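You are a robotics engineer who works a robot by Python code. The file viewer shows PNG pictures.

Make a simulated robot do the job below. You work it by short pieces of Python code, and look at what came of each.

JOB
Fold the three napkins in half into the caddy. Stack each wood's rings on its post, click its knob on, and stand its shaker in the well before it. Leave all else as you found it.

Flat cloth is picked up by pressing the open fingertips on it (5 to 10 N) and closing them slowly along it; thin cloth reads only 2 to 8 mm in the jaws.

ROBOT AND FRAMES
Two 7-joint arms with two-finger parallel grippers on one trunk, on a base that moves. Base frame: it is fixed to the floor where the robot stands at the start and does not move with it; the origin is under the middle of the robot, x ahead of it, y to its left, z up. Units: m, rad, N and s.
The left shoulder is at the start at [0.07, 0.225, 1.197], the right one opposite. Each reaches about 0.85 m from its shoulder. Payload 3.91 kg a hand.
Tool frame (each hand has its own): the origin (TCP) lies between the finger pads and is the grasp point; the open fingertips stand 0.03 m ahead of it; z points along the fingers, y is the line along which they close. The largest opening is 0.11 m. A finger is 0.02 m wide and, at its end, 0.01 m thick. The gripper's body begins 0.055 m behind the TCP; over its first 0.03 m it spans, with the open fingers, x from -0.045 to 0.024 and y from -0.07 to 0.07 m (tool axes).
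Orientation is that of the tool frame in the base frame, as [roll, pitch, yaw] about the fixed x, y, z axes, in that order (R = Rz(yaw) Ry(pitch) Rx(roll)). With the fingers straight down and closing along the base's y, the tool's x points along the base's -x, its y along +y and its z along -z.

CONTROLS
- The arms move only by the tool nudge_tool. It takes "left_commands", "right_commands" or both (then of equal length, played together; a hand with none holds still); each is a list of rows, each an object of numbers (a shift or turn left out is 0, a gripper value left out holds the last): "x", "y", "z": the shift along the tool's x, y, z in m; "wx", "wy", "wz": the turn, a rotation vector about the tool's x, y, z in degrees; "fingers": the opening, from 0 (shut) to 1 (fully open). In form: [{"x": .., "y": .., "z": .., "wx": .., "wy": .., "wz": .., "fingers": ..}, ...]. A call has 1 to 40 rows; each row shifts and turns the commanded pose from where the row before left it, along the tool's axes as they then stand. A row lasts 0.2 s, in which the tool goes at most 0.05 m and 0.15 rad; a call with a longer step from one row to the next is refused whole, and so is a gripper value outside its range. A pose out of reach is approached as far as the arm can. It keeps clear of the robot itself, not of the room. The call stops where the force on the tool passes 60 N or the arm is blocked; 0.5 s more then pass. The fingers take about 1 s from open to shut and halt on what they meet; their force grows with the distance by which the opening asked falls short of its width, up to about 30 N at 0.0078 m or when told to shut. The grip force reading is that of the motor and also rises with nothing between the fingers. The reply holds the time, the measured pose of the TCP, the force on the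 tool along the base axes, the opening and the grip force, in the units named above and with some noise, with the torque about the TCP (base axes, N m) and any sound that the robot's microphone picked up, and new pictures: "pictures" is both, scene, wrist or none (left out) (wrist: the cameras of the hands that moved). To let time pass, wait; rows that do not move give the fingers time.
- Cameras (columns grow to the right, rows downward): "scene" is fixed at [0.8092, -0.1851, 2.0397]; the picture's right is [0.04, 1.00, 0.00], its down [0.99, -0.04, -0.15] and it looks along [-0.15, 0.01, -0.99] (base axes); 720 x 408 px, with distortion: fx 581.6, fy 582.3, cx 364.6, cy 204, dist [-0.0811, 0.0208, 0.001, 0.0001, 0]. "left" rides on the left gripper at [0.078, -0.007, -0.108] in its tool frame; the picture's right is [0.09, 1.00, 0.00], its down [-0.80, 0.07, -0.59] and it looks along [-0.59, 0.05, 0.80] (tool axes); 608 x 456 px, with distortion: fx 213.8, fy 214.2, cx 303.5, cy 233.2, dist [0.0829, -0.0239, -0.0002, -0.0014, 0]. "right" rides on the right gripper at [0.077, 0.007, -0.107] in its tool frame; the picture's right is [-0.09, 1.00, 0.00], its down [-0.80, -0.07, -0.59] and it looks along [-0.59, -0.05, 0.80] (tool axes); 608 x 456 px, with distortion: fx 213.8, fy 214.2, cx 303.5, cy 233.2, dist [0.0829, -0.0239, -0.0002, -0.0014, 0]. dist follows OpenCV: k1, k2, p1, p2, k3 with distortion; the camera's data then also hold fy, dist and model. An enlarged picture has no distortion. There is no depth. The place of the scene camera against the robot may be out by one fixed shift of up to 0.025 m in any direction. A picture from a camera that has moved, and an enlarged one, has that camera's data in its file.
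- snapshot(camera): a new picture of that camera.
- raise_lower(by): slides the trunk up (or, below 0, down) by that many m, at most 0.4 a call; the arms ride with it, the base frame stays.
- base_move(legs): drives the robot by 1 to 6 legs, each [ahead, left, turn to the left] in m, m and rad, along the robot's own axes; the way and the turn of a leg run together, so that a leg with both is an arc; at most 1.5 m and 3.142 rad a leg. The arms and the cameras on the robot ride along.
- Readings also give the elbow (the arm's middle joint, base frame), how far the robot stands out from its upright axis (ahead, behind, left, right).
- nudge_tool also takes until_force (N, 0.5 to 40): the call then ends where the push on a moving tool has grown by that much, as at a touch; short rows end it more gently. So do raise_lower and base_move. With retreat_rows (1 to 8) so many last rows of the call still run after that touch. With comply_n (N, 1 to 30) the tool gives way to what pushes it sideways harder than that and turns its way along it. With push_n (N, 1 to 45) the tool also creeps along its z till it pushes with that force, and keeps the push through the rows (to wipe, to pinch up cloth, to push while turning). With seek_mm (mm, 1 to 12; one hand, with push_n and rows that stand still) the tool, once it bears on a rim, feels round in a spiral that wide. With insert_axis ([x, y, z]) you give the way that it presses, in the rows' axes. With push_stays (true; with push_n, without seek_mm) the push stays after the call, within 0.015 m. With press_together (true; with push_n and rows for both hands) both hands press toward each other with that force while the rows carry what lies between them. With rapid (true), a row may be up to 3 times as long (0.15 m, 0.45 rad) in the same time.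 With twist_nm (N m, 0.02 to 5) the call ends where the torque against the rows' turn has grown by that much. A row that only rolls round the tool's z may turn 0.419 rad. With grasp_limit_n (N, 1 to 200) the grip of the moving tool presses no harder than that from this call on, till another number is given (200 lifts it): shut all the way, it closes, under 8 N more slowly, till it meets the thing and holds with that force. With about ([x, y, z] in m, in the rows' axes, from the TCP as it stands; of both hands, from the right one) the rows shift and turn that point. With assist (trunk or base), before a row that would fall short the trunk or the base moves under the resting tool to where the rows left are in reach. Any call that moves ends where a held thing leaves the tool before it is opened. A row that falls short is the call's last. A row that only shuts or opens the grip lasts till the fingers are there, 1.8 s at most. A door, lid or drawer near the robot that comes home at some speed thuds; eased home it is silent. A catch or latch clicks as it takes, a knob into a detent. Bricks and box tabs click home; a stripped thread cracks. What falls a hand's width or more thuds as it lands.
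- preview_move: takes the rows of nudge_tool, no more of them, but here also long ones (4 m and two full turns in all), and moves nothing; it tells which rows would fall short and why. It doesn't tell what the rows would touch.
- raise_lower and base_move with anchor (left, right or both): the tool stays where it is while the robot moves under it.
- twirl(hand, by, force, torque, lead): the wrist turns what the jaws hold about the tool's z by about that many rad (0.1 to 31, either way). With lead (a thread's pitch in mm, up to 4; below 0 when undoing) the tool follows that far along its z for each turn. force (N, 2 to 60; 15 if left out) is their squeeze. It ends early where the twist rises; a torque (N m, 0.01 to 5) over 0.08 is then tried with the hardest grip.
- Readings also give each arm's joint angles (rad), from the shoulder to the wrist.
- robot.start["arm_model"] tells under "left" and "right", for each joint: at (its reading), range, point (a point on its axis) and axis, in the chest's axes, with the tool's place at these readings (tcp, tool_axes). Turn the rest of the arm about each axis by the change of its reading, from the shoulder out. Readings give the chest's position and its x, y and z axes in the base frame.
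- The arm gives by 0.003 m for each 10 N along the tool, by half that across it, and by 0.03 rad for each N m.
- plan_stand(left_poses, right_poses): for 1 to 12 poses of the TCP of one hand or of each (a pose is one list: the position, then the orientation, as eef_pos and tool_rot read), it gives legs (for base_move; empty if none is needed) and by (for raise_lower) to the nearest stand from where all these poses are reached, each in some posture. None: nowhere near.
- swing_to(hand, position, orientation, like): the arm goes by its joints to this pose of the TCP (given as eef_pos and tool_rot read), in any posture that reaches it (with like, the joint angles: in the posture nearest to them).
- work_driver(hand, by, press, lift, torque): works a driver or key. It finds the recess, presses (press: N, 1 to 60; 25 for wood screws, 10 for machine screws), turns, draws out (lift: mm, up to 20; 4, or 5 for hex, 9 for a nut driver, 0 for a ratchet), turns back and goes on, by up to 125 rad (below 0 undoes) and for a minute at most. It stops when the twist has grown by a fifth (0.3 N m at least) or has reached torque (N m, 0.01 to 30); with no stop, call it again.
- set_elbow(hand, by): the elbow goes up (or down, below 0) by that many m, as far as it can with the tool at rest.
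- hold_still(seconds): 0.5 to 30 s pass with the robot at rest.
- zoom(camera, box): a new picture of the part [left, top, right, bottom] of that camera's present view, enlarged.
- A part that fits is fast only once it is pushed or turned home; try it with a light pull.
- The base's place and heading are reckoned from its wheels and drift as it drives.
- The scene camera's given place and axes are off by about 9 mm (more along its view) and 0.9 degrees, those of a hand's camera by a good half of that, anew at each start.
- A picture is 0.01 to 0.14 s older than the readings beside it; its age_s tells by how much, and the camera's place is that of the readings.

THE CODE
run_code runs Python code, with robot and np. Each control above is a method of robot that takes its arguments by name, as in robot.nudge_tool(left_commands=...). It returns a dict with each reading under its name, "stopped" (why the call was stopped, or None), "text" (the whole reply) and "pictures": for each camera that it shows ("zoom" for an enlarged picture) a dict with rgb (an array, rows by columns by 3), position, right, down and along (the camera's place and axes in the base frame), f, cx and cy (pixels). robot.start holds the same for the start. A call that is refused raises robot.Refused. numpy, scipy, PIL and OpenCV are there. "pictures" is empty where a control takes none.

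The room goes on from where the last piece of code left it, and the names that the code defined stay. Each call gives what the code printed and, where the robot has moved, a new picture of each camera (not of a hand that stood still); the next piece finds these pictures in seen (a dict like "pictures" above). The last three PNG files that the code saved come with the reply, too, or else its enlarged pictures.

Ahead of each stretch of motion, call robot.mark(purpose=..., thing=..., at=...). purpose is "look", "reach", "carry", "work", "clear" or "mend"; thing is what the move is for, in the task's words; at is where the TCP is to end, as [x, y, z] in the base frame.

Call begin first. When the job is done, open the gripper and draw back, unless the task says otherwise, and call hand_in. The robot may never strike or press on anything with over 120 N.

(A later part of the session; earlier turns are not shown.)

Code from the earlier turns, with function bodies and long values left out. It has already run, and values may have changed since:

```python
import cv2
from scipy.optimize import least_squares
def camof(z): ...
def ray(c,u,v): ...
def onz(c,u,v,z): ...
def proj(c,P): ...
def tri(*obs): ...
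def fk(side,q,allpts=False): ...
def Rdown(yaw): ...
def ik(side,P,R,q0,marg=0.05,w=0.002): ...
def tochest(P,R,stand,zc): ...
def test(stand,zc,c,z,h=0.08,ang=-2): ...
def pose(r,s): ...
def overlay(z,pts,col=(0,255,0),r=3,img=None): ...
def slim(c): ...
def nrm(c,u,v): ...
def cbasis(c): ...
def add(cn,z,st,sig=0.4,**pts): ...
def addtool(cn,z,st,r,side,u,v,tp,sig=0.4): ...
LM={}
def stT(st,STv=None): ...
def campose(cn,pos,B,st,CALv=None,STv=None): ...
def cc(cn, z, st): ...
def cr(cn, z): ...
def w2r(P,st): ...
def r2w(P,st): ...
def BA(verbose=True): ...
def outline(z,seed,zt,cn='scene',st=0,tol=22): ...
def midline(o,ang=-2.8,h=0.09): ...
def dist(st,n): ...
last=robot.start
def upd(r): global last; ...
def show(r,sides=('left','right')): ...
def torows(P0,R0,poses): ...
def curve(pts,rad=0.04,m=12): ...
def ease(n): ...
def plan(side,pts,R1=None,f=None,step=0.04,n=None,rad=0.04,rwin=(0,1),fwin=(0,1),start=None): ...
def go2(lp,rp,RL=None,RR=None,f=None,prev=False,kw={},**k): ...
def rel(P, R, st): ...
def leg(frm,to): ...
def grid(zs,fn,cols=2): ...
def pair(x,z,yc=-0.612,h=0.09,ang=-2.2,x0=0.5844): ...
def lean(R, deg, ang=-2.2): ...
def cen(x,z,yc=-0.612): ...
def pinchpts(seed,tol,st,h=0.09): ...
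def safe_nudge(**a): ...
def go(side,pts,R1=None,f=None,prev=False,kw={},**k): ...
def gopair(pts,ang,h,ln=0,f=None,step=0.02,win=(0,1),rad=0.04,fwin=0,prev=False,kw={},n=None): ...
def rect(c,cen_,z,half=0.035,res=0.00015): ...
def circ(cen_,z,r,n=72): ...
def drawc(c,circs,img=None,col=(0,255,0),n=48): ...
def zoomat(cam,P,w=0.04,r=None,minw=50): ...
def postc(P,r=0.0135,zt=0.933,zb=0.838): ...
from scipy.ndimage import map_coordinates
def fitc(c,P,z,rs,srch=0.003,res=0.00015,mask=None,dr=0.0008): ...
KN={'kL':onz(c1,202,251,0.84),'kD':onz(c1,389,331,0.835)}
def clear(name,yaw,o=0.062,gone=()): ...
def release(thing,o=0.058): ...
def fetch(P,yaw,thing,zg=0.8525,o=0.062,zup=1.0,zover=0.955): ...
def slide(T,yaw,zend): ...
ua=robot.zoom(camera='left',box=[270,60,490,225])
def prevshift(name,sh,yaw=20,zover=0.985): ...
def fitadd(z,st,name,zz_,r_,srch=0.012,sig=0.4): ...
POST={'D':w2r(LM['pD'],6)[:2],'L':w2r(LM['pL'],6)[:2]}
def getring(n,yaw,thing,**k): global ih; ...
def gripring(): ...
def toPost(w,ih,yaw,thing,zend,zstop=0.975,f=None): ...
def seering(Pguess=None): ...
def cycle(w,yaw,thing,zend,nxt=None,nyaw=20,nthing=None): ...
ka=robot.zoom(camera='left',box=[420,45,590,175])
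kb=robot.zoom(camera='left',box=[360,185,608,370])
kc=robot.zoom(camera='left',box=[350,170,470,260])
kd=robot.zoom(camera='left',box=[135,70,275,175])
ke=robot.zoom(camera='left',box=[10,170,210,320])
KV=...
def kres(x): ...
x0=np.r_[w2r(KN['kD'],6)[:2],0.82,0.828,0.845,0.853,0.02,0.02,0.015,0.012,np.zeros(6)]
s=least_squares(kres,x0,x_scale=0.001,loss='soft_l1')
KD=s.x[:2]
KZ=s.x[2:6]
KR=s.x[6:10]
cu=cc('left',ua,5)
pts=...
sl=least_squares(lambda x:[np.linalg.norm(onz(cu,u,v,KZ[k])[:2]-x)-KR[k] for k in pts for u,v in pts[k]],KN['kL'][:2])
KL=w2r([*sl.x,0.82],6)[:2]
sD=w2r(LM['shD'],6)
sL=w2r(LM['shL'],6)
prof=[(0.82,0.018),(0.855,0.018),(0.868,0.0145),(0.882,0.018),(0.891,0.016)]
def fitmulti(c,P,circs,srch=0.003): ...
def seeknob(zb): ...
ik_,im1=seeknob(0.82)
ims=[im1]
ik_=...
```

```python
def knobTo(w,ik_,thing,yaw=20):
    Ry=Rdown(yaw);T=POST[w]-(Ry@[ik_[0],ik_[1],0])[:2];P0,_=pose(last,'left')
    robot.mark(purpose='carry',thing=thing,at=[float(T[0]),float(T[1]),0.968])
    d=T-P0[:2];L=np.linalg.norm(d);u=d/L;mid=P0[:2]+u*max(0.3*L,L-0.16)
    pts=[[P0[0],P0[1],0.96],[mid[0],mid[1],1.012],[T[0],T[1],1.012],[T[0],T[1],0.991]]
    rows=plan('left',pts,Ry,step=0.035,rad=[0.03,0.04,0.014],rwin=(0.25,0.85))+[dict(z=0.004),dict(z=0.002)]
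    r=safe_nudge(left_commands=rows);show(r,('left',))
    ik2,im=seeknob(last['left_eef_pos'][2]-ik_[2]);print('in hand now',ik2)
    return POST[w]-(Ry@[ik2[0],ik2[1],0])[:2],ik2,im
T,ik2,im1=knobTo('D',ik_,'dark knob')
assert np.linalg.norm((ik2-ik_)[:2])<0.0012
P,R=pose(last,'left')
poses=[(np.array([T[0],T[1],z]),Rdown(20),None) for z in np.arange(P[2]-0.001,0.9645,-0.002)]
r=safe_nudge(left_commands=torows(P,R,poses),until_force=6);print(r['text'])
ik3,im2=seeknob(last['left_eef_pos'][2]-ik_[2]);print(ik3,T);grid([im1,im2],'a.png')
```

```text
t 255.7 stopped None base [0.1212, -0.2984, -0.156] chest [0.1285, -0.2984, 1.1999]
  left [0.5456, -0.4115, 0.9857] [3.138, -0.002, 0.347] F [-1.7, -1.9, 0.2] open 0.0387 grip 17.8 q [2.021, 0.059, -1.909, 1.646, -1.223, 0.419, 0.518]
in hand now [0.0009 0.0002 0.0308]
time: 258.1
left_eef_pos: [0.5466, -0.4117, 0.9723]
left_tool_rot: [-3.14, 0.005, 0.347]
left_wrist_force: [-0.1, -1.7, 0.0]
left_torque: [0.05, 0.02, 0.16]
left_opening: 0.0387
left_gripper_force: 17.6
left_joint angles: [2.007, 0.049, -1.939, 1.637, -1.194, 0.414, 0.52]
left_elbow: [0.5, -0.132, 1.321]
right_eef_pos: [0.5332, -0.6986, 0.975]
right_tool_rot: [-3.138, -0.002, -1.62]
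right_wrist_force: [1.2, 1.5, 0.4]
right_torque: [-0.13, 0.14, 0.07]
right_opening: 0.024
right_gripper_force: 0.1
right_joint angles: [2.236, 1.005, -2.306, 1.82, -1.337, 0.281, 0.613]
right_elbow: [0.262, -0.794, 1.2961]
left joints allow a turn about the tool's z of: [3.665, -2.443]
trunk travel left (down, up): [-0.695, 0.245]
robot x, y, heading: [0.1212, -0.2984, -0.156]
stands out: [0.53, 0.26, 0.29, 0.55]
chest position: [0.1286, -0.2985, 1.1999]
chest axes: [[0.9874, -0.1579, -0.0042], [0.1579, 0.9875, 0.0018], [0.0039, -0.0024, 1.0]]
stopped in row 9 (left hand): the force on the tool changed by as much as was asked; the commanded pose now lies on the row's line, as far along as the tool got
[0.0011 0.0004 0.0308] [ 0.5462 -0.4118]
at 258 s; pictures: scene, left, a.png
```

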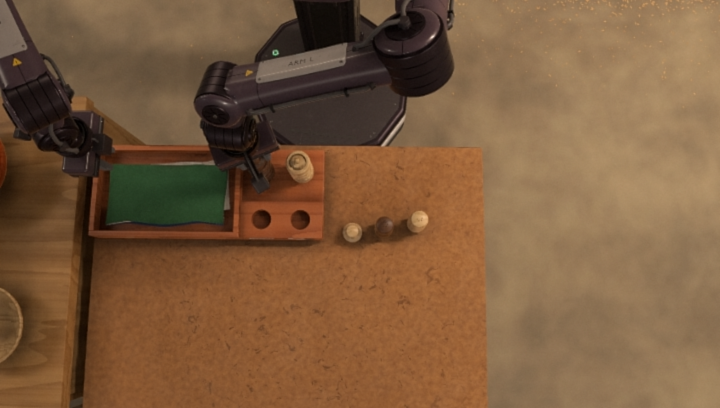

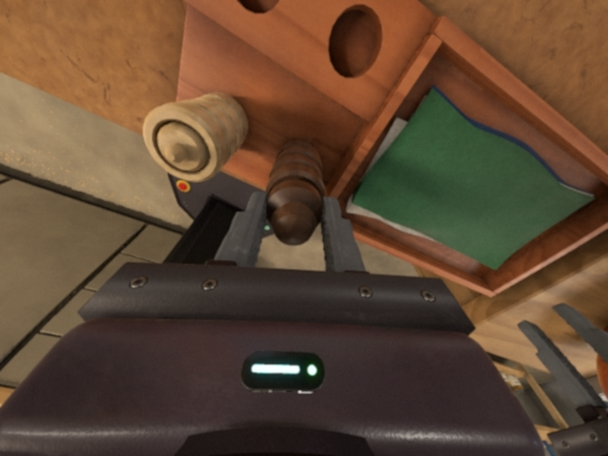

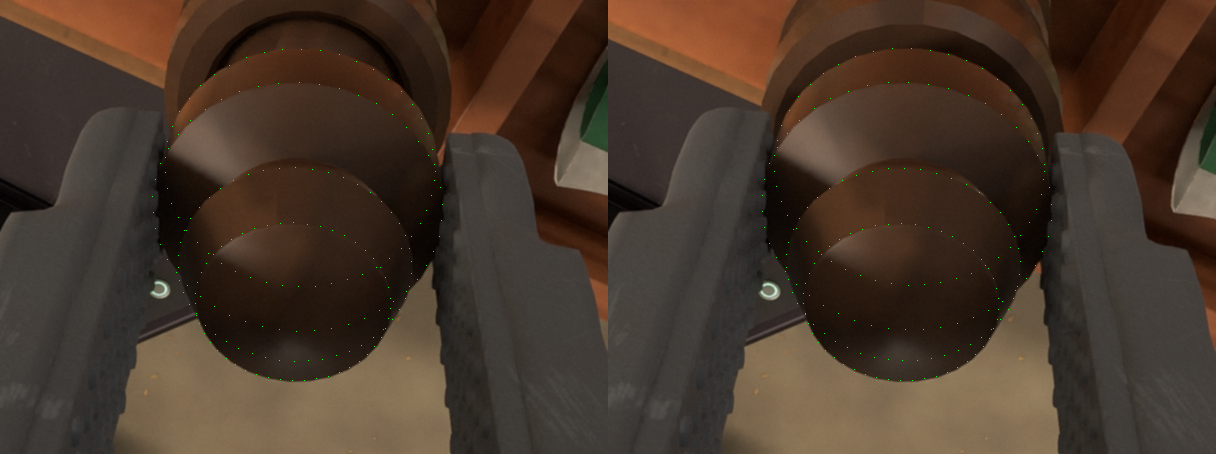

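```python
robot.mark(purpose='work',thing='dark knob',at=[float(T[0]),float(T[1]),0.9675])
r=upd(robot.nudge_tool(left_commands=[dict(z=0.0015)]*9,until_force=28));print(r['text'])
ik3,im2=seeknob(last['left_eef_pos'][2]-ik_[2]);print(ik3);im2.save('a.png')
```

```text
time: 260.2
left_eef_pos: [0.5465, -0.4117, 0.9656]
left_tool_rot: [3.14, 0.003, 0.347]
left_wrist_force: [-0.7, 0.5, 14.0]
left_torque: [-0.08, -0.02, 0.23]
left_opening: 0.0387
left_gripper_force: 17.8
left_joint angles: [1.991, 0.047, -1.948, 1.632, -1.185, 0.396, 0.52]
left_elbow: [0.502, -0.133, 1.316]
right_eef_pos: [0.5323, -0.6984, 0.9755]
right_tool_rot: [-3.138, -0.002, -1.62]
right_wrist_force: [1.2, 1.4, 0.2]
right_torque: [-0.07, 0.15, 0.02]
right_opening: 0.024
right_gripper_force: 0.1
right_joint angles: [2.232, 1.004, -2.306, 1.819, -1.335, 0.283, 0.613]
right_elbow: [0.262, -0.794, 1.297]
left joints allow a turn about the tool's z of: [3.491, -2.618]
trunk travel left (down, up): [-0.695, 0.245]
robot x, y, heading: [0.1212, -0.2984, -0.156]
stands out: [0.53, 0.26, 0.29, 0.55]
chest position: [0.1269, -0.2979, 1.2]
chest axes: [[0.9875, -0.1579, -0.0027], [0.1579, 0.9875, 0.0015], [0.0024, -0.002, 1.0]]
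[-0.0029 -0.0005  0.0308]
at 260 s; pictures: scene, left, a.png
```

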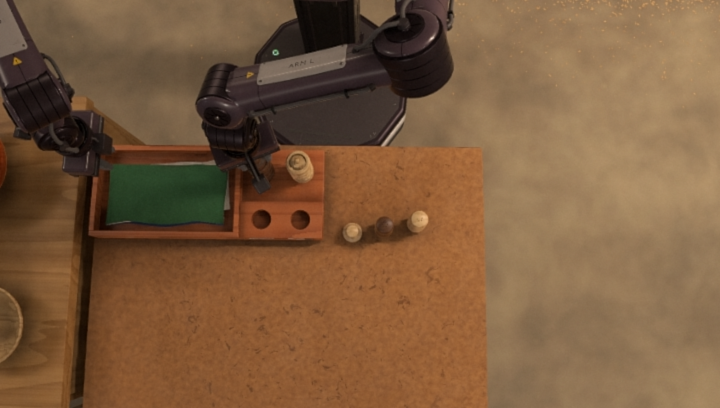

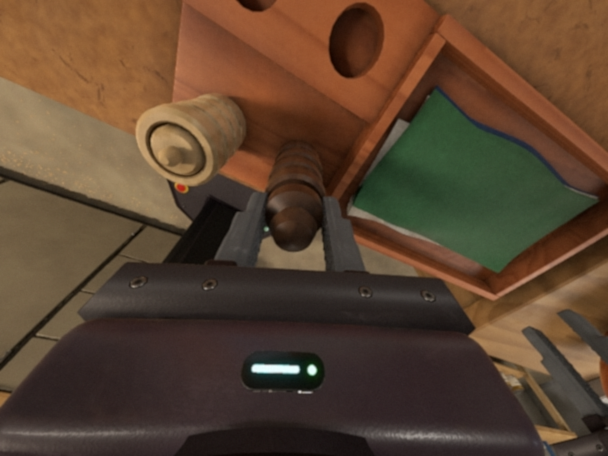

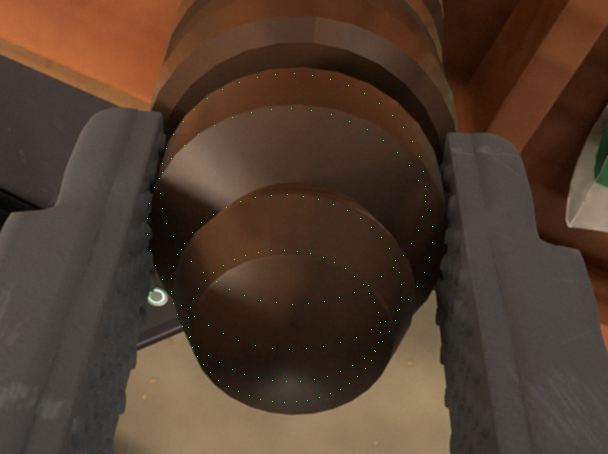

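```python
robot.mark(purpose='mend',thing='dark knob',at=[float(T[0]),float(T[1]),0.9875])
rows=[dict(z=-0.005),dict(fingers=0.046/0.11),dict(z=-0.008),dict(z=-0.010),dict(z=-0.0055)]
r=upd(robot.nudge_tool(left_commands=rows));show(r,('left',))
best=[]
P,R=pose(last,'left');zt=robot.zoom(camera='left',box=[240,150,350,245]);c=cr('left',zt)
cs=lambda zb:[(zb+z_-0.82,r_) for z_,r_ in zip(KZ[1:],KR[1:])]
p=fitmulti(c,POST['D'],cs(0.941));print(p,POST['D'])
drawc(c,[(p,z_,r_) for z_,r_ in cs(0.941)]).save('a.png')
```

```text
t 262.0 stopped None base [0.1212, -0.2984, -0.156] chest [0.1285, -0.2984, 1.1999]
  left [0.546, -0.4107, 0.9874] [-3.142, 0.005, 0.347] F [-1.5, -1.4, -2.0] open 0.0457 grip 0.1 q [2.028, 0.061, -1.915, 1.642, -1.22, 0.433, 0.517]
[ 0.5471 -0.4119] [ 0.5471 -0.4117]
at 262 s; pictures: scene, left, a.png
```

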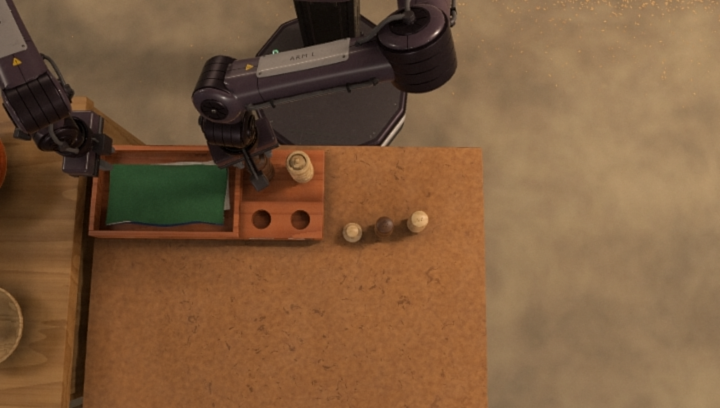

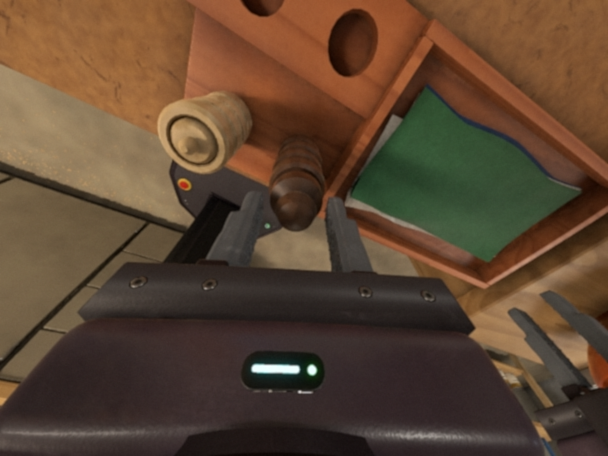

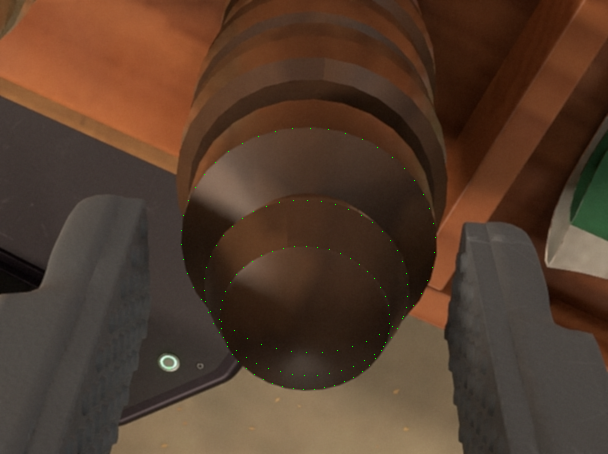

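```python
robot.mark(purpose='work',thing='dark knob',at=[0.547,-0.4115,0.982])
rows=plan('left',[[0.547,-0.4115,0.9872]],Rdown(20),0.034,n=1)+[dict(fingers=0.027/0.11),dict(fingers=0.021/0.11)]
r=upd(robot.nudge_tool(left_commands=rows,grasp_limit_n=28));show(r,('left',))
r=upd(robot.nudge_tool(left_commands=[dict(z=0.0015)]*15,until_force=35));print(r['text'])
zt=robot.zoom(camera='left',box=[240,150,350,245]);c=cr('left',zt)
grid([drawc(c,[(POST['D'],z_,r_) for z_,r_ in cs(zb)]) for zb in (0.941,0.937)],'a.png')
```

```text
t 263.0 stopped None base [0.1212, -0.2983, -0.156] chest [0.1275, -0.298, 1.2]
  left [0.5468, -0.412, 0.9896] [-3.142, -0.003, 0.347] F [-3.3, 1.1, 3.9] open 0.0338 grip 27.5 q [2.033, 0.052, -1.915, 1.634, -1.223, 0.435, 0.515]
time: 266.2
left_eef_pos: [0.5473, -0.4115, 0.9904]
left_tool_rot: [-3.135, 0.0, 0.351]
left_wrist_force: [-5.0, 2.0, 6.1]
left_torque: [0.35, -0.27, -0.12]
left_opening: 0.0323
left_gripper_force: 24.3
left_joint angles: [2.03, 0.047, -1.913, 1.62, -1.236, 0.442, 0.506]
left_elbow: [0.497, -0.132, 1.327]
right_eef_pos: [0.5326, -0.6982, 0.9761]
right_tool_rot: [-3.138, -0.002, -1.62]
right_wrist_force: [1.3, 1.9, -0.4]
right_torque: [-0.09, 0.25, -0.02]
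right_opening: 0.024
right_gripper_force: 0.1
right_joint angles: [2.234, 1.004, -2.306, 1.817, -1.337, 0.284, 0.611]
right_elbow: [0.262, -0.794, 1.296]
left joints allow a turn about the tool's z of: [3.84, -2.443]
trunk travel left (down, up): [-0.695, 0.245]
robot x, y, heading: [0.1213, -0.2984, -0.156]
stands out: [0.53, 0.26, 0.29, 0.55]
chest position: [0.1269, -0.2973, 1.1997]
chest axes: [[0.9874, -0.158, -0.0026], [0.158, 0.9874, 0.001], [0.0024, -0.0014, 1.0]]
heard: snap
stopped in row 13 (left hand): the force on the tool changed by as much as was asked; the commanded pose now lies on the row's line, as far along as the tool got
at 266 s; pictures: scene, left, a.png
```

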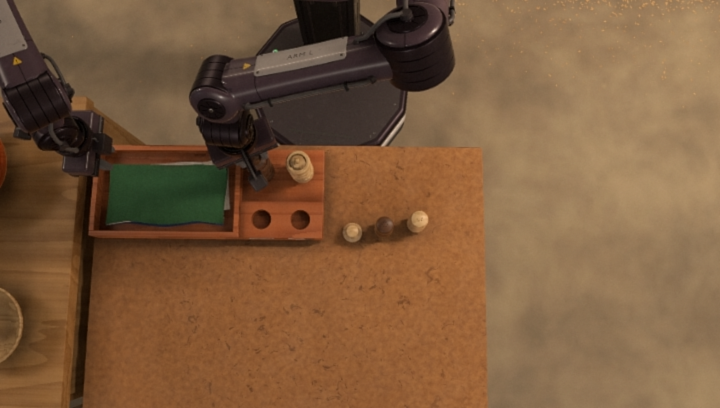

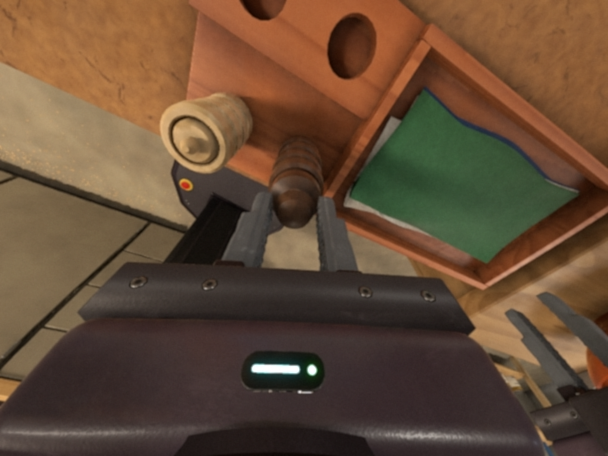

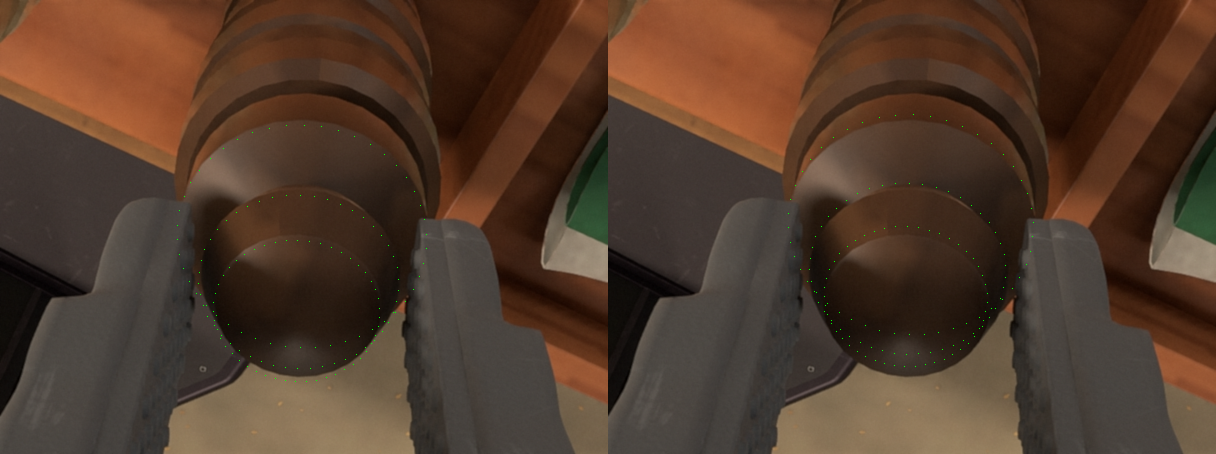

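```python
robot.mark(purpose='work',thing='dark knob',at=[0.547,-0.4115,0.994])
for i in range(5):
    r=upd(robot.nudge_tool(left_commands=[dict(z=-0.002),dict(x=0.0),dict(x=0.0)]))
    print(r['left_eef_pos'],r['left_wrist_force'],r.get('left_mean force'),r['left_opening'],r['left_gripper_force'],r['stopped'],'heard' in r['text'])
    if r['left_wrist_force'][2]<-4.5: break
zt=robot.zoom(camera='left',box=[240,150,350,245]);c=cr('left',zt)
grid([drawc(c,[(POST['D'],z_,r_) for z_,r_ in cs(zb)]) for zb in (0.941,0.9395)],'a.png')
```

```text
[0.5471, -0.4115, 0.9911] [-2.6, 1.2, 3.3] [-2.89, 1.22, 3.44] 0.0315 28.0 None False
[0.5471, -0.4115, 0.9924] [-3.0, -0.2, 2.8] [-2.89, -0.31, 2.94] 0.0307 25.0 None False
[0.5469, -0.4116, 0.9954] [0.1, -0.2, 1.6] [-1.88, -0.09, 1.01] 0.0285 25.3 None False
[0.5469, -0.4117, 0.9965] [-1.0, 2.1, 1.8] [-0.99, 1.97, 1.88] 0.0275 23.6 None False
[0.5469, -0.4117, 0.998] [-2.2, -0.5, 1.0] [-2.06, -0.42, 1.09] 0.0265 20.5 None False
at 270 s; pictures: scene, left, a.png
```

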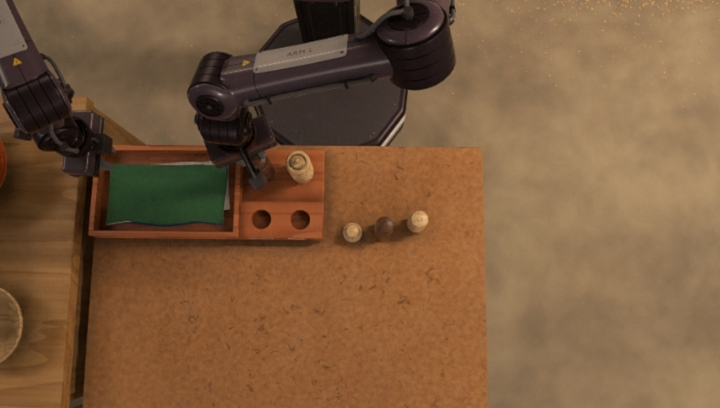

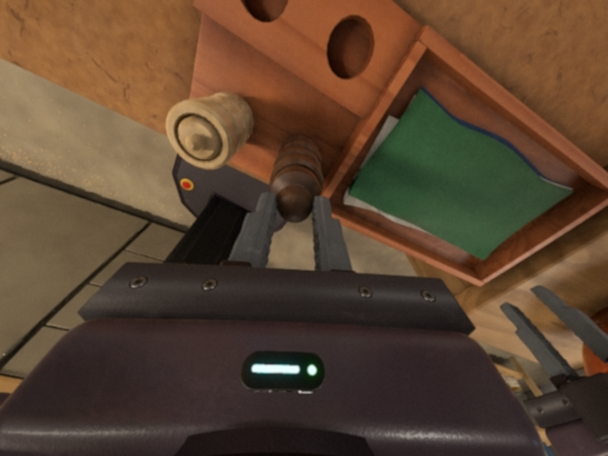

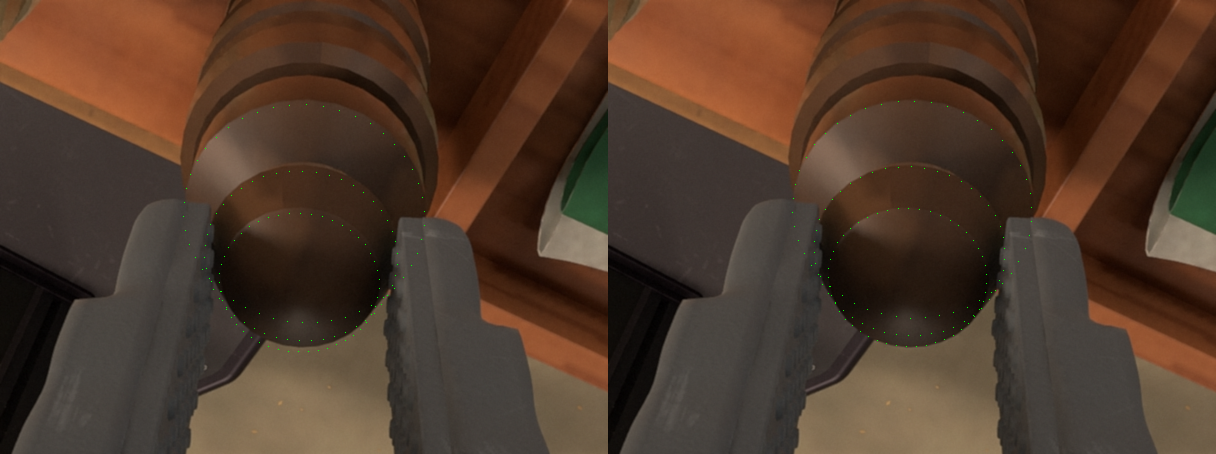

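```python
def pulltest(w,thing,zg=0.9715):
    P=POST[w]+[-0.0001,0.0002]
    robot.mark(purpose='work',thing=thing,at=[float(P[0]),float(P[1]),zg])
    P0,R0=pose(last,'left')
    rows=[dict(fingers=0.05/0.11)]+plan('left',[[P[0],P[1],zg]],Rdown(20),n=4)+[dict(fingers=0.042/0.11),dict(fingers=0.035/0.11),dict(x=0.0),dict(x=0.0)]
    r=upd(robot.nudge_tool(left_commands=rows,grasp_limit_n=12));print('grip',r['left_eef_pos'],r.get('left_mean force'),r['left_opening'],r['left_gripper_force'])
    return pull()
def pull(dz=0.0025):
    r=upd(robot.nudge_tool(left_commands=[dict(z=-dz/2),dict(z=-dz/2),dict(x=0.0),dict(x=0.0),dict(x=0.0)]))
    print('pull',r['left_eef_pos'],r['left_wrist_force'],r.get('left_mean force'),r['left_opening'],r['left_gripper_force'],r['stopped'],[l for l in r['text'].split('\n') if 'heard' in l]);return r
r=pulltest('D','dark knob')
zt=robot.zoom(camera='left',box=[240,160,350,255]);c=cr('left',zt)
drawc(c,[(POST['D'],z_,r_) for z_,r_ in cs(0.9395)]).save('a.png')
```

```text
grip [0.547, -0.4113, 0.9702] [-1.19, 0.3, -0.5] 0.0387 10.7
pull [0.547, -0.4113, 0.9703] [-0.2, 0.7, -5.5] [-0.32, 0.64, -5.73] 0.0387 10.7 None []
at 275 s; pictures: scene, left, a.png
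```

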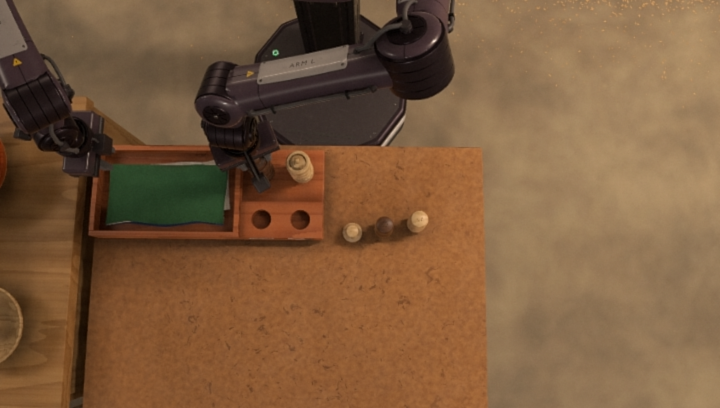

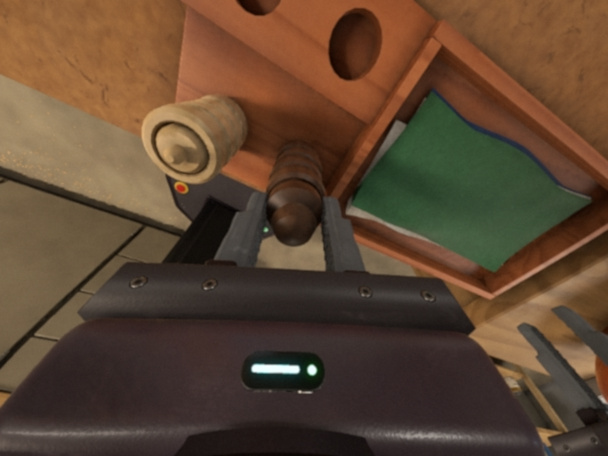

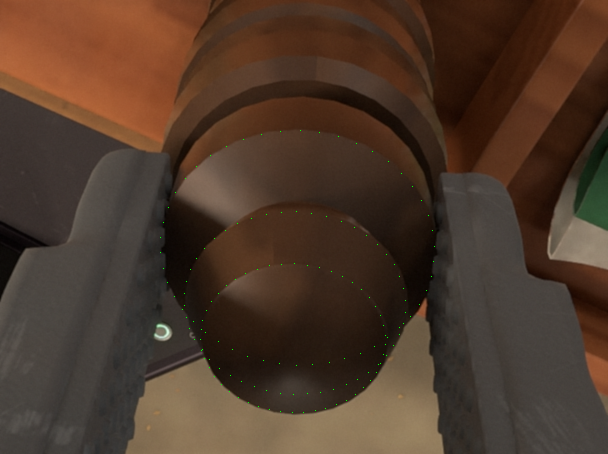

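```python
release('dark knob',0.052)
fetch(KL,65,'light knob',zg=0.8515,o=0.054,zup=1.012)
ik_,im1=seeknob(0.82);print('before',ik_);ims=[im1]
if abs(ik_[0])<0.0022 and abs(ik_[1])<0.004:
    r=upd(robot.nudge_tool(left_commands=[dict(fingers=0.044/0.11),dict(fingers=0.0365/0.11),dict(fingers=0.032/0.11)],grasp_limit_n=20));show(r,('left',))
    ik_,im2=seeknob(0.82);print('in hand',ik_);ims.append(im2)
grid(ims,'a.png')
```

```text
t 279.3 stopped None base [0.1212, -0.2984, -0.156] chest [0.1291, -0.2975, 1.2005]
  left [0.6815, -0.2309, 0.8522] [-3.138, 0.003, 1.131] F [-1.2, -2.0, 0.1] open 0.0548 grip 0.1 q [1.777, 0.415, -2.187, 1.445, -1.061, 0.251, 0.756]
before [-0.0005 -0.0016  0.0322]
t 281.0 stopped None base [0.1212, -0.2984, -0.156] chest [0.129, -0.2973, 1.2005]
  left [0.6815, -0.2314, 0.8529] [-3.141, 0.002, 1.131] F [-0.6, -1.2, 1.5] open 0.0387 grip 17.2 q [1.777, 0.415, -2.183, 1.449, -1.061, 0.246, 0.757]
in hand [ 0.0002 -0.0001  0.0329]
at 281 s; pictures: scene, left, a.png
```

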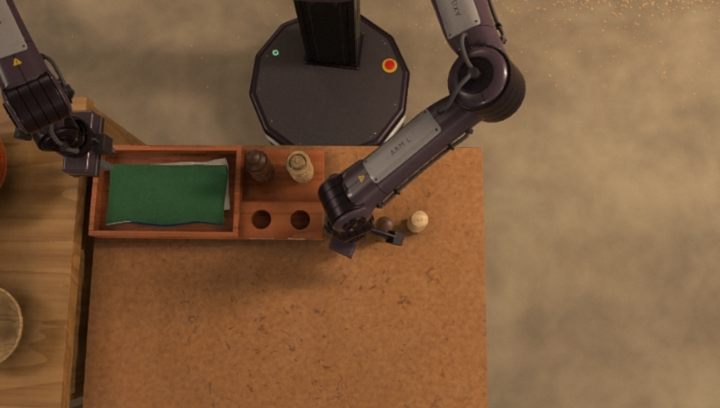

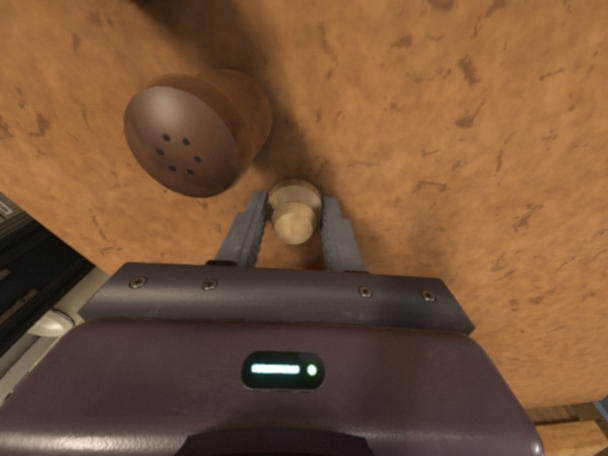

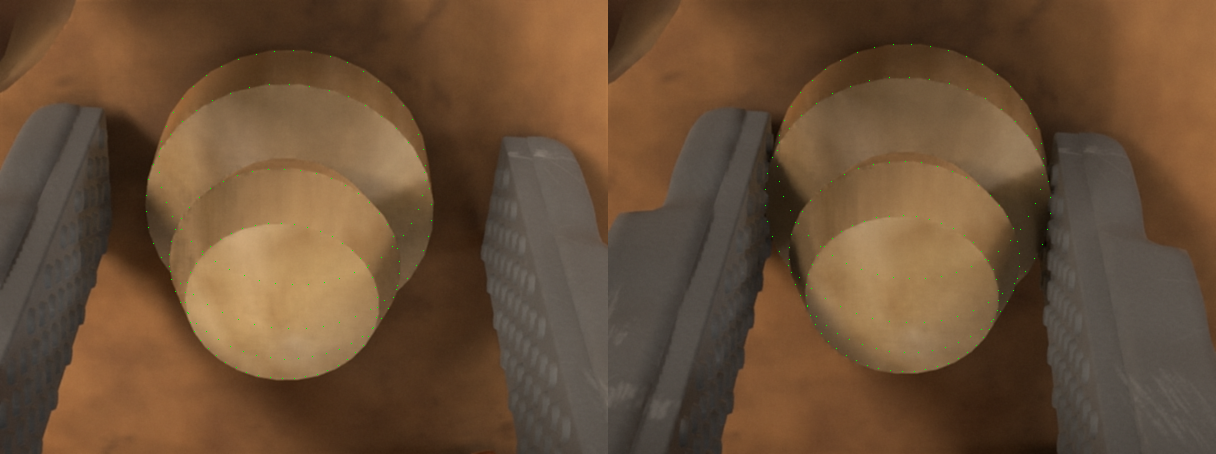

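```python
ks=robot.zoom(camera='left',box=[110,55,300,200])
T,ik2,im1=knobTo('L',ik_,'light knob')
assert np.linalg.norm((ik2-ik_)[:2])<0.0012
P,R=pose(last,'left')
poses=[(np.array([T[0],T[1],z]),Rdown(20),None) for z in np.linspace(P[2]-0.001,0.9745,6)]
r=safe_nudge(left_commands=torows(P,R,poses),until_force=6);show(r,('left',))
assert r['left_eef_pos'][2]<0.977
robot.mark(purpose='work',thing='light knob',at=[float(T[0]),float(T[1]),0.972])
rows=[dict(z=0.0005,fingers=0.028/0.11),dict(z=0.0005)]+[dict(z=0.0015)]*11
r=upd(robot.nudge_tool(left_commands=rows,until_force=32,grasp_limit_n=200));print(r['text'])
zt=robot.zoom(camera='left',box=[240,160,350,255]);c=cr('left',zt)
grid([im1]+[drawc(c,[(POST['L'],z_,r_) for z_,r_ in cs(zb)]) for zb in (0.941,0.9395)]+[ks],'a.png')
```

```text
t 283.8 stopped None base [0.1212, -0.2984, -0.156] chest [0.1283, -0.2981, 1.2]
  left [0.5503, -0.3318, 0.9853] [3.142, 0.002, 0.347] F [-1.6, -2.1, 0.2] open 0.0387 grip 17.6 q [2.1, 0.293, -1.998, 1.876, -1.166, 0.401, 0.492]
in hand now [0.0005 0.0006 0.0329]
t 285.3 stopped None base [0.1212, -0.2984, -0.156] chest [0.1286, -0.298, 1.2]
  left [0.5506, -0.3314, 0.9747] [3.14, 0.002, 0.349] F [-1.5, -2.3, 0.7] open 0.0387 grip 17.7 q [2.079, 0.291, -2.009, 1.876, -1.154, 0.377, 0.494]
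time: 288.2
left_eef_pos: [0.5506, -0.3319, 0.9656]
left_tool_rot: [3.14, 0.0, 0.351]
left_wrist_force: [-1.1, 1.0, 22.9]
left_torque: [0.07, 0.11, 0.28]
left_opening: 0.0382
left_gripper_force: 28.6
left_joint angles: [2.056, 0.284, -2.019, 1.864, -1.145, 0.356, 0.49]
left_elbow: [0.499, -0.06, 1.329]
right_eef_pos: [0.5318, -0.6983, 0.9752]
right_tool_rot: [-3.138, -0.002, -1.62]
right_wrist_force: [0.9, 1.5, 0.5]
right_torque: [-0.1, 0.08, 0.08]
right_opening: 0.024
right_gripper_force: 0.2
right_joint angles: [2.231, 1.004, -2.306, 1.817, -1.333, 0.281, 0.611]
right_elbow: [0.263, -0.794, 1.296]
left joints allow a turn about the tool's z of: [3.84, -2.618]
trunk travel left (down, up): [-0.695, 0.245]
robot x, y, heading: [0.1212, -0.2984, -0.156]
stands out: [0.52, 0.26, 0.36, 0.55]
chest position: [0.126, -0.2975, 1.2002]
chest axes: [[0.9875, -0.1579, -0.0019], [0.1579, 0.9875, 0.0013], [0.0017, -0.0016, 1.0]]
at 288 s; pictures: scene, left, a.png
```

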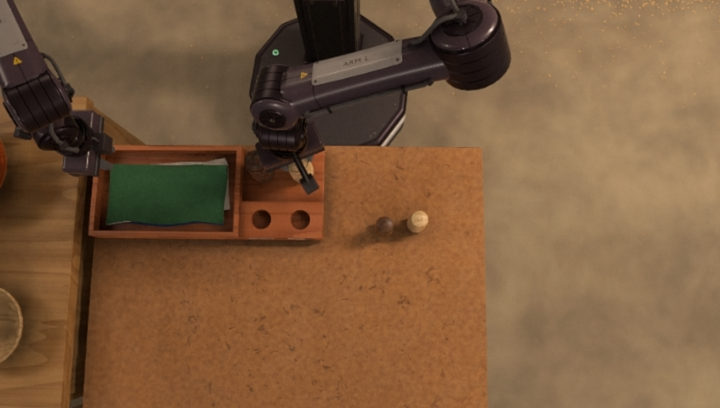

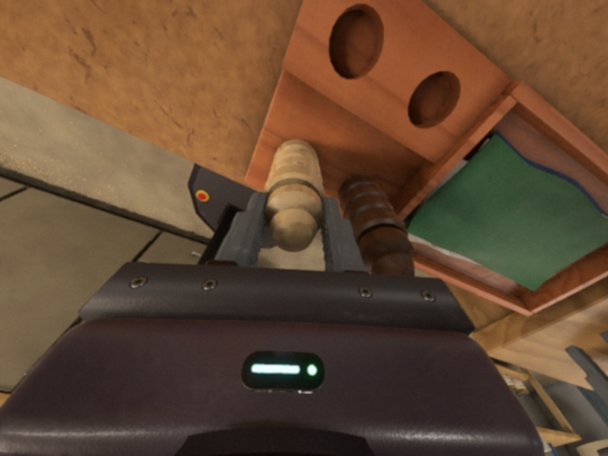

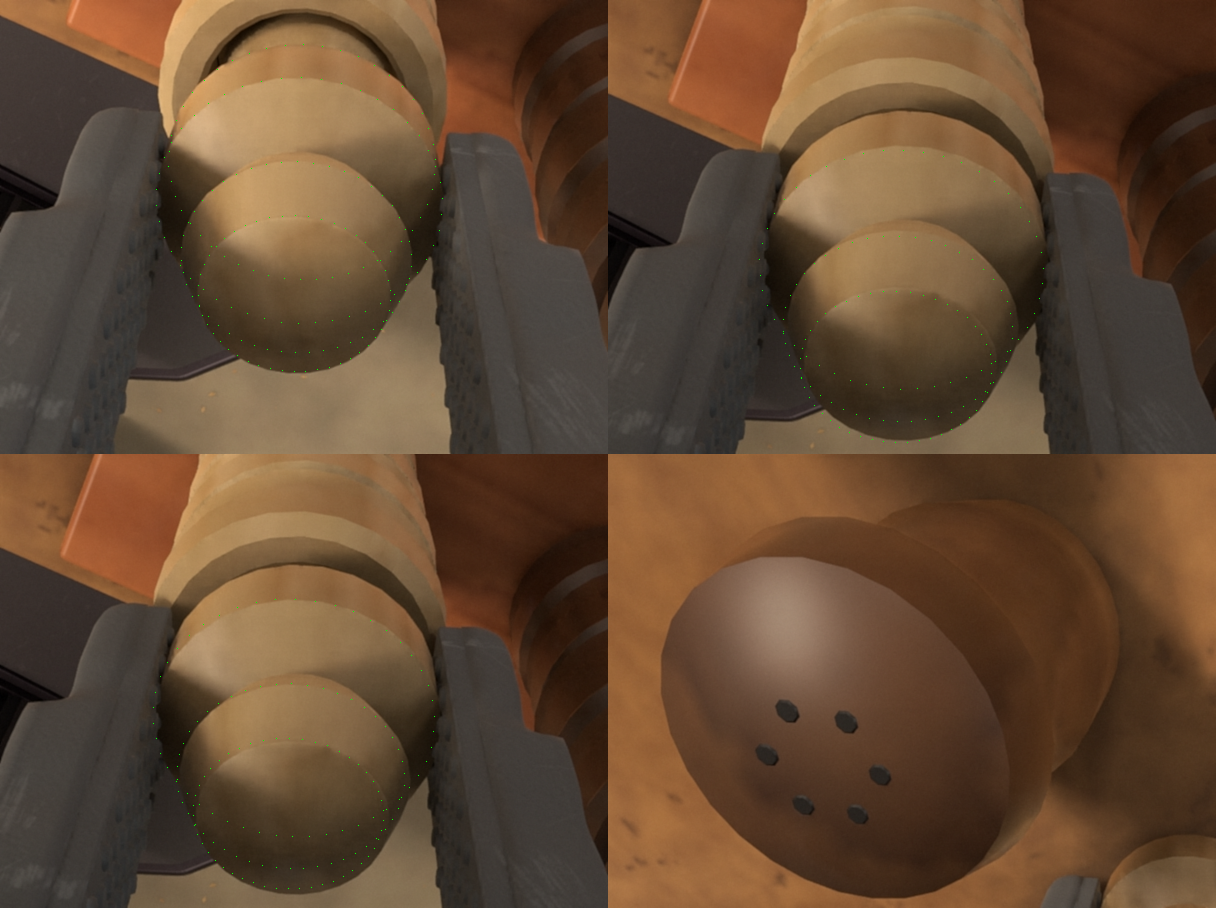

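```python
robot.mark(purpose='work',thing='light knob',at=[float(T[0]),float(T[1]),0.987])
rows=[dict(z=-0.008),dict(fingers=0.045/0.11),dict(z=-0.012),dict(z=-0.012),dict(fingers=0.034/0.11),dict(fingers=0.024/0.11)]
r=upd(robot.nudge_tool(left_commands=rows,grasp_limit_n=28));show(r,('left',))
zt=robot.zoom(camera='left',box=[240,150,350,245]);c=cr('left',zt);ims=[drawc(c,[(POST['L'],z_,r_) for z_,r_ in cs(0.941)])]
r=upd(robot.nudge_tool(left_commands=[dict(z=0.0015)]*16,until_force=36));print(r['text'])
zt=robot.zoom(camera='left',box=[240,150,350,245]);c=cr('left',zt)
grid(ims+[drawc(c,[(POST['L'],z_,r_) for z_,r_ in cs(zb)]) for zb in (0.941,0.9395)],'a.png')
```

```text
t 290.3 stopped None base [0.1212, -0.2983, -0.156] chest [0.128, -0.2978, 1.2001]
  left [0.5499, -0.3315, 0.9911] [3.142, -0.002, 0.351] F [-1.9, 1.2, 1.3] open 0.0328 grip 22.5 q [2.101, 0.298, -1.981, 1.876, -1.187, 0.405, 0.49]
time: 293.3
left_eef_pos: [0.5509, -0.3316, 0.9927]
left_tool_rot: [-3.138, 0.0, 0.353]
left_wrist_force: [-1.7, -1.1, 5.9]
left_torque: [0.35, 0.09, -0.02]
left_opening: 0.0305
left_gripper_force: 23.8
left_joint angles: [2.098, 0.297, -1.974, 1.864, -1.199, 0.412, 0.482]
left_elbow: [0.493, -0.056, 1.34]
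right_eef_pos: [0.5327, -0.6983, 0.9753]
right_tool_rot: [-3.138, -0.002, -1.62]
right_wrist_force: [-0.3, 1.2, 0.4]
right_torque: [-0.12, 0.07, 0.28]
right_opening: 0.024
right_gripper_force: 0.1
right_joint angles: [2.234, 1.004, -2.306, 1.817, -1.335, 0.283, 0.611]
right_elbow: [0.262, -0.794, 1.296]
left joints allow a turn about the tool's z of: [3.84, -2.618]
trunk travel left (down, up): [-0.695, 0.245]
robot x, y, heading: [0.1212, -0.2984, -0.156]
stands out: [0.53, 0.26, 0.36, 0.55]
chest position: [0.1272, -0.2974, 1.1996]
chest axes: [[0.9874, -0.1579, -0.0028], [0.1579, 0.9874, 0.001], [0.0026, -0.0015, 1.0]]
heard: snap
stopped in row 13 (left hand): the force on the tool changed by as much as was asked; the commanded pose now lies on the row's line, as far along as the tool got
at 293 s; pictures: scene, left, a.png
```

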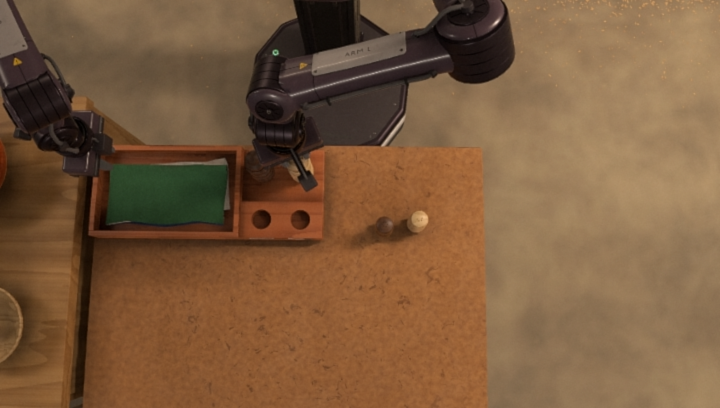

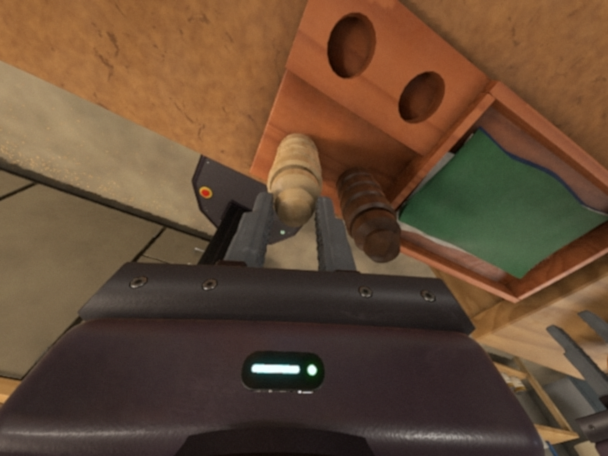

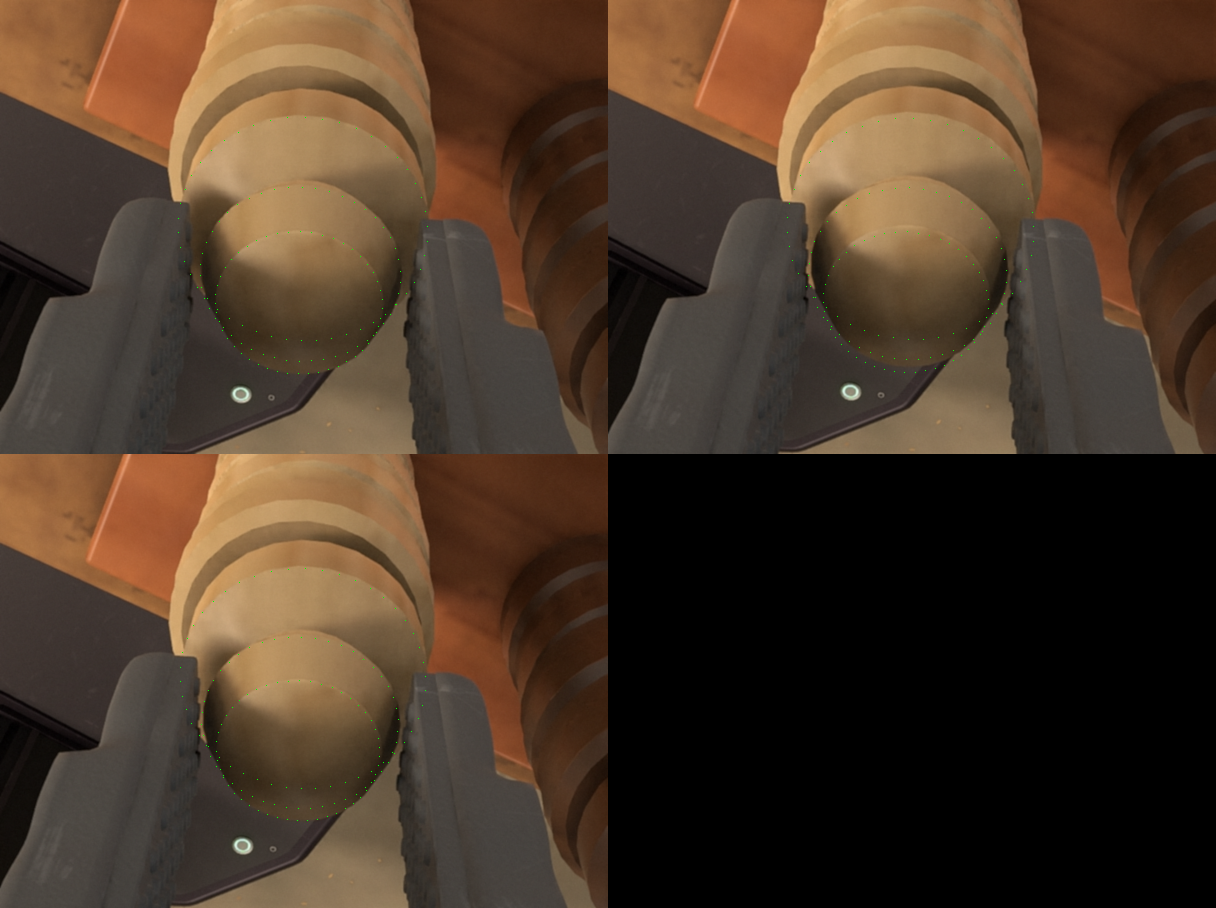

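```python
r=pulltest('L','light knob',0.972)
zw=robot.zoom(camera='left',box=[315,0,485,135]);c=cr('left',zw)
WELL={}
for w in 'DL':
    Pw,rr=fitc(c,w2r(LM['w'+w],6),0.8557,[0.0202],srch=0.004);WELL[w]=Pw[:2];print(w,Pw,rr,w2r(LM['w'+w],6))
drawc(c,[(WELL[w],z_,0.0202) for w in 'DL' for z_ in (0.8557,0.84)]).save('a.png')
add('left',ks,6,0.3,shD=((787+846+880+857+803+766)/6-608,(711+721+775+815+805+755)/6-454))
print(tri((cr('left',ks),(787+846+880+857+803+766)/6-608,(711+721+775+815+805+755)/6-454),(cr('left',kb),(1115+1128+1114+1088+1076+1089)/6-608,(347+353+365+372+367+355)/6)),w2r(LM['shD'],6))
print(onz(cr('left',ke),(762+800+818+799+762+743)/6-608,(351+362+383+392+382+361)/6,0.8967),w2r(LM['shL'],6))
```

```text
grip [0.5501, -0.3317, 0.9682] [-1.05, -1.27, 0.09] 0.0385 10.2
pull [0.5502, -0.3316, 0.9683] [-1.3, -1.5, -5.0] [-1.29, -1.46, -5.0] 0.0385 9.8 None []
D [ 0.6496 -0.4162  0.8557] [0.020300000000000006] [ 0.6504 -0.4161  0.8557]
L [ 0.6529 -0.3363  0.8557] [0.020300000000000006] [ 0.6537 -0.3359  0.8559]
(array([ 0.6751, -0.1655,  0.8967]), array([0.0005, 0.0005])) [ 0.6751 -0.1656  0.8967]
[ 0.6674 -0.097   0.8967] [ 0.6657 -0.0967  0.8966]
at 299 s; pictures: scene, left, a.png
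```

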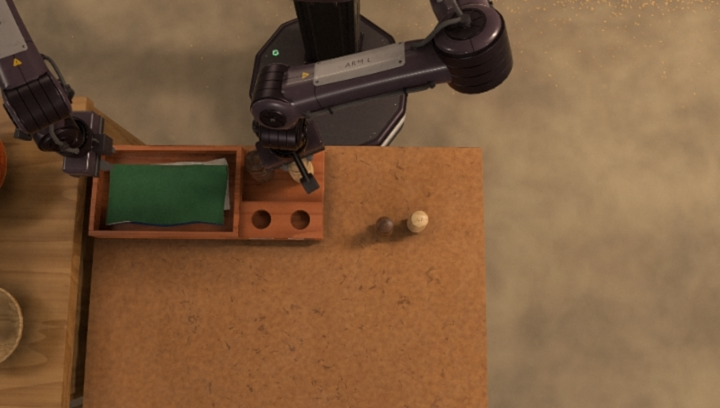

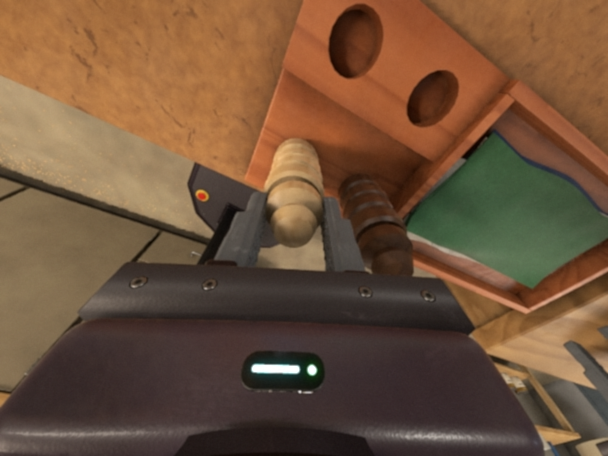

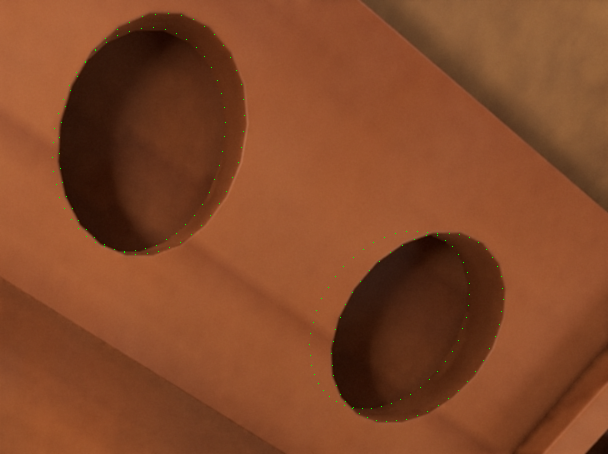

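```python
cK=cr('left',ks);sD=w2r(LM['shD'],6)
pe=[(662-608,670-454),(700-608,577-454),(785-608,556-454),(920-608,612-454),(1008-608,760-454),(985-608,858-454),(900-608,898-454),(740-608,815-454)]
s=least_squares(lambda x:[np.linalg.norm(onz(cK,u,v,x[0])[:2]-sD[:2])-x[1] for u,v in pe],[0.891,0.016]);print(s.x,s.fun);SZ,SR=s.x
def seeshaker(zb):
    P,R=pose(last,'left');zt=robot.zoom(camera='left',box=[225,160,365,285]);c=cr('left',zt)
    cs_=[(zb+SZ-0.82,SR)];p=fitmulti(c,P,cs_)
    return R.T@(np.r_[p,zb]-P),drawc(c,[(p,zb+SZ-0.82,SR),(p,zb+0.0767,0.0045),(p,zb,0.018)])
def getshaker(P,yaw,thing,**k):
    fetch(P,yaw,thing,zg=0.877,o=0.054,**k)
    isx,im1=seeshaker(0.82);print('before',isx);ims=[im1]
    if abs(isx[0])<0.0025 and abs(isx[1])<0.004:
        r=upd(robot.nudge_tool(left_commands=[dict(fingers=0.041/0.11),dict(fingers=0.031/0.11)],grasp_limit_n=14));show(r,('left',))
        isx,im2=seeshaker(0.82);print('in hand',isx);ims.append(im2)
    return isx,ims
release('light knob',0.052)
isx,ims=getshaker(sD,55,'dark shaker',zup=1.012,zover=0.965)
grid(ims,'a.png')
```

```text
[0.8928 0.0155] [ 0.0005  0.0006  0.0001 -0.0003 -0.0003  0.0001  0.0004 -0.001 ]
t 303.9 stopped None base [0.1212, -0.2984, -0.156] chest [0.129, -0.2971, 1.2006]
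  left [0.6748, -0.1648, 0.8789] [-3.136, 0.003, 0.96] F [-1.4, -1.8, -0.1] open 0.0545 grip 0.0 q [1.843, 0.627, -2.169, 1.578, -1.133, 0.218, 0.482]
before [-0.0001  0.0003  0.0589]
t 305.7 stopped None base [0.1212, -0.2984, -0.156] chest [0.129, -0.2971, 1.2006]
  left [0.6752, -0.166, 0.8789] [-3.135, 0.0, 0.96] F [0.5, -1.2, -1.4] open 0.036 grip 11.4 q [1.841, 0.62, -2.168, 1.574, -1.136, 0.218, 0.483]
in hand [-0.0007  0.0004  0.0589]
at 306 s; pictures: scene, left, a.png
```

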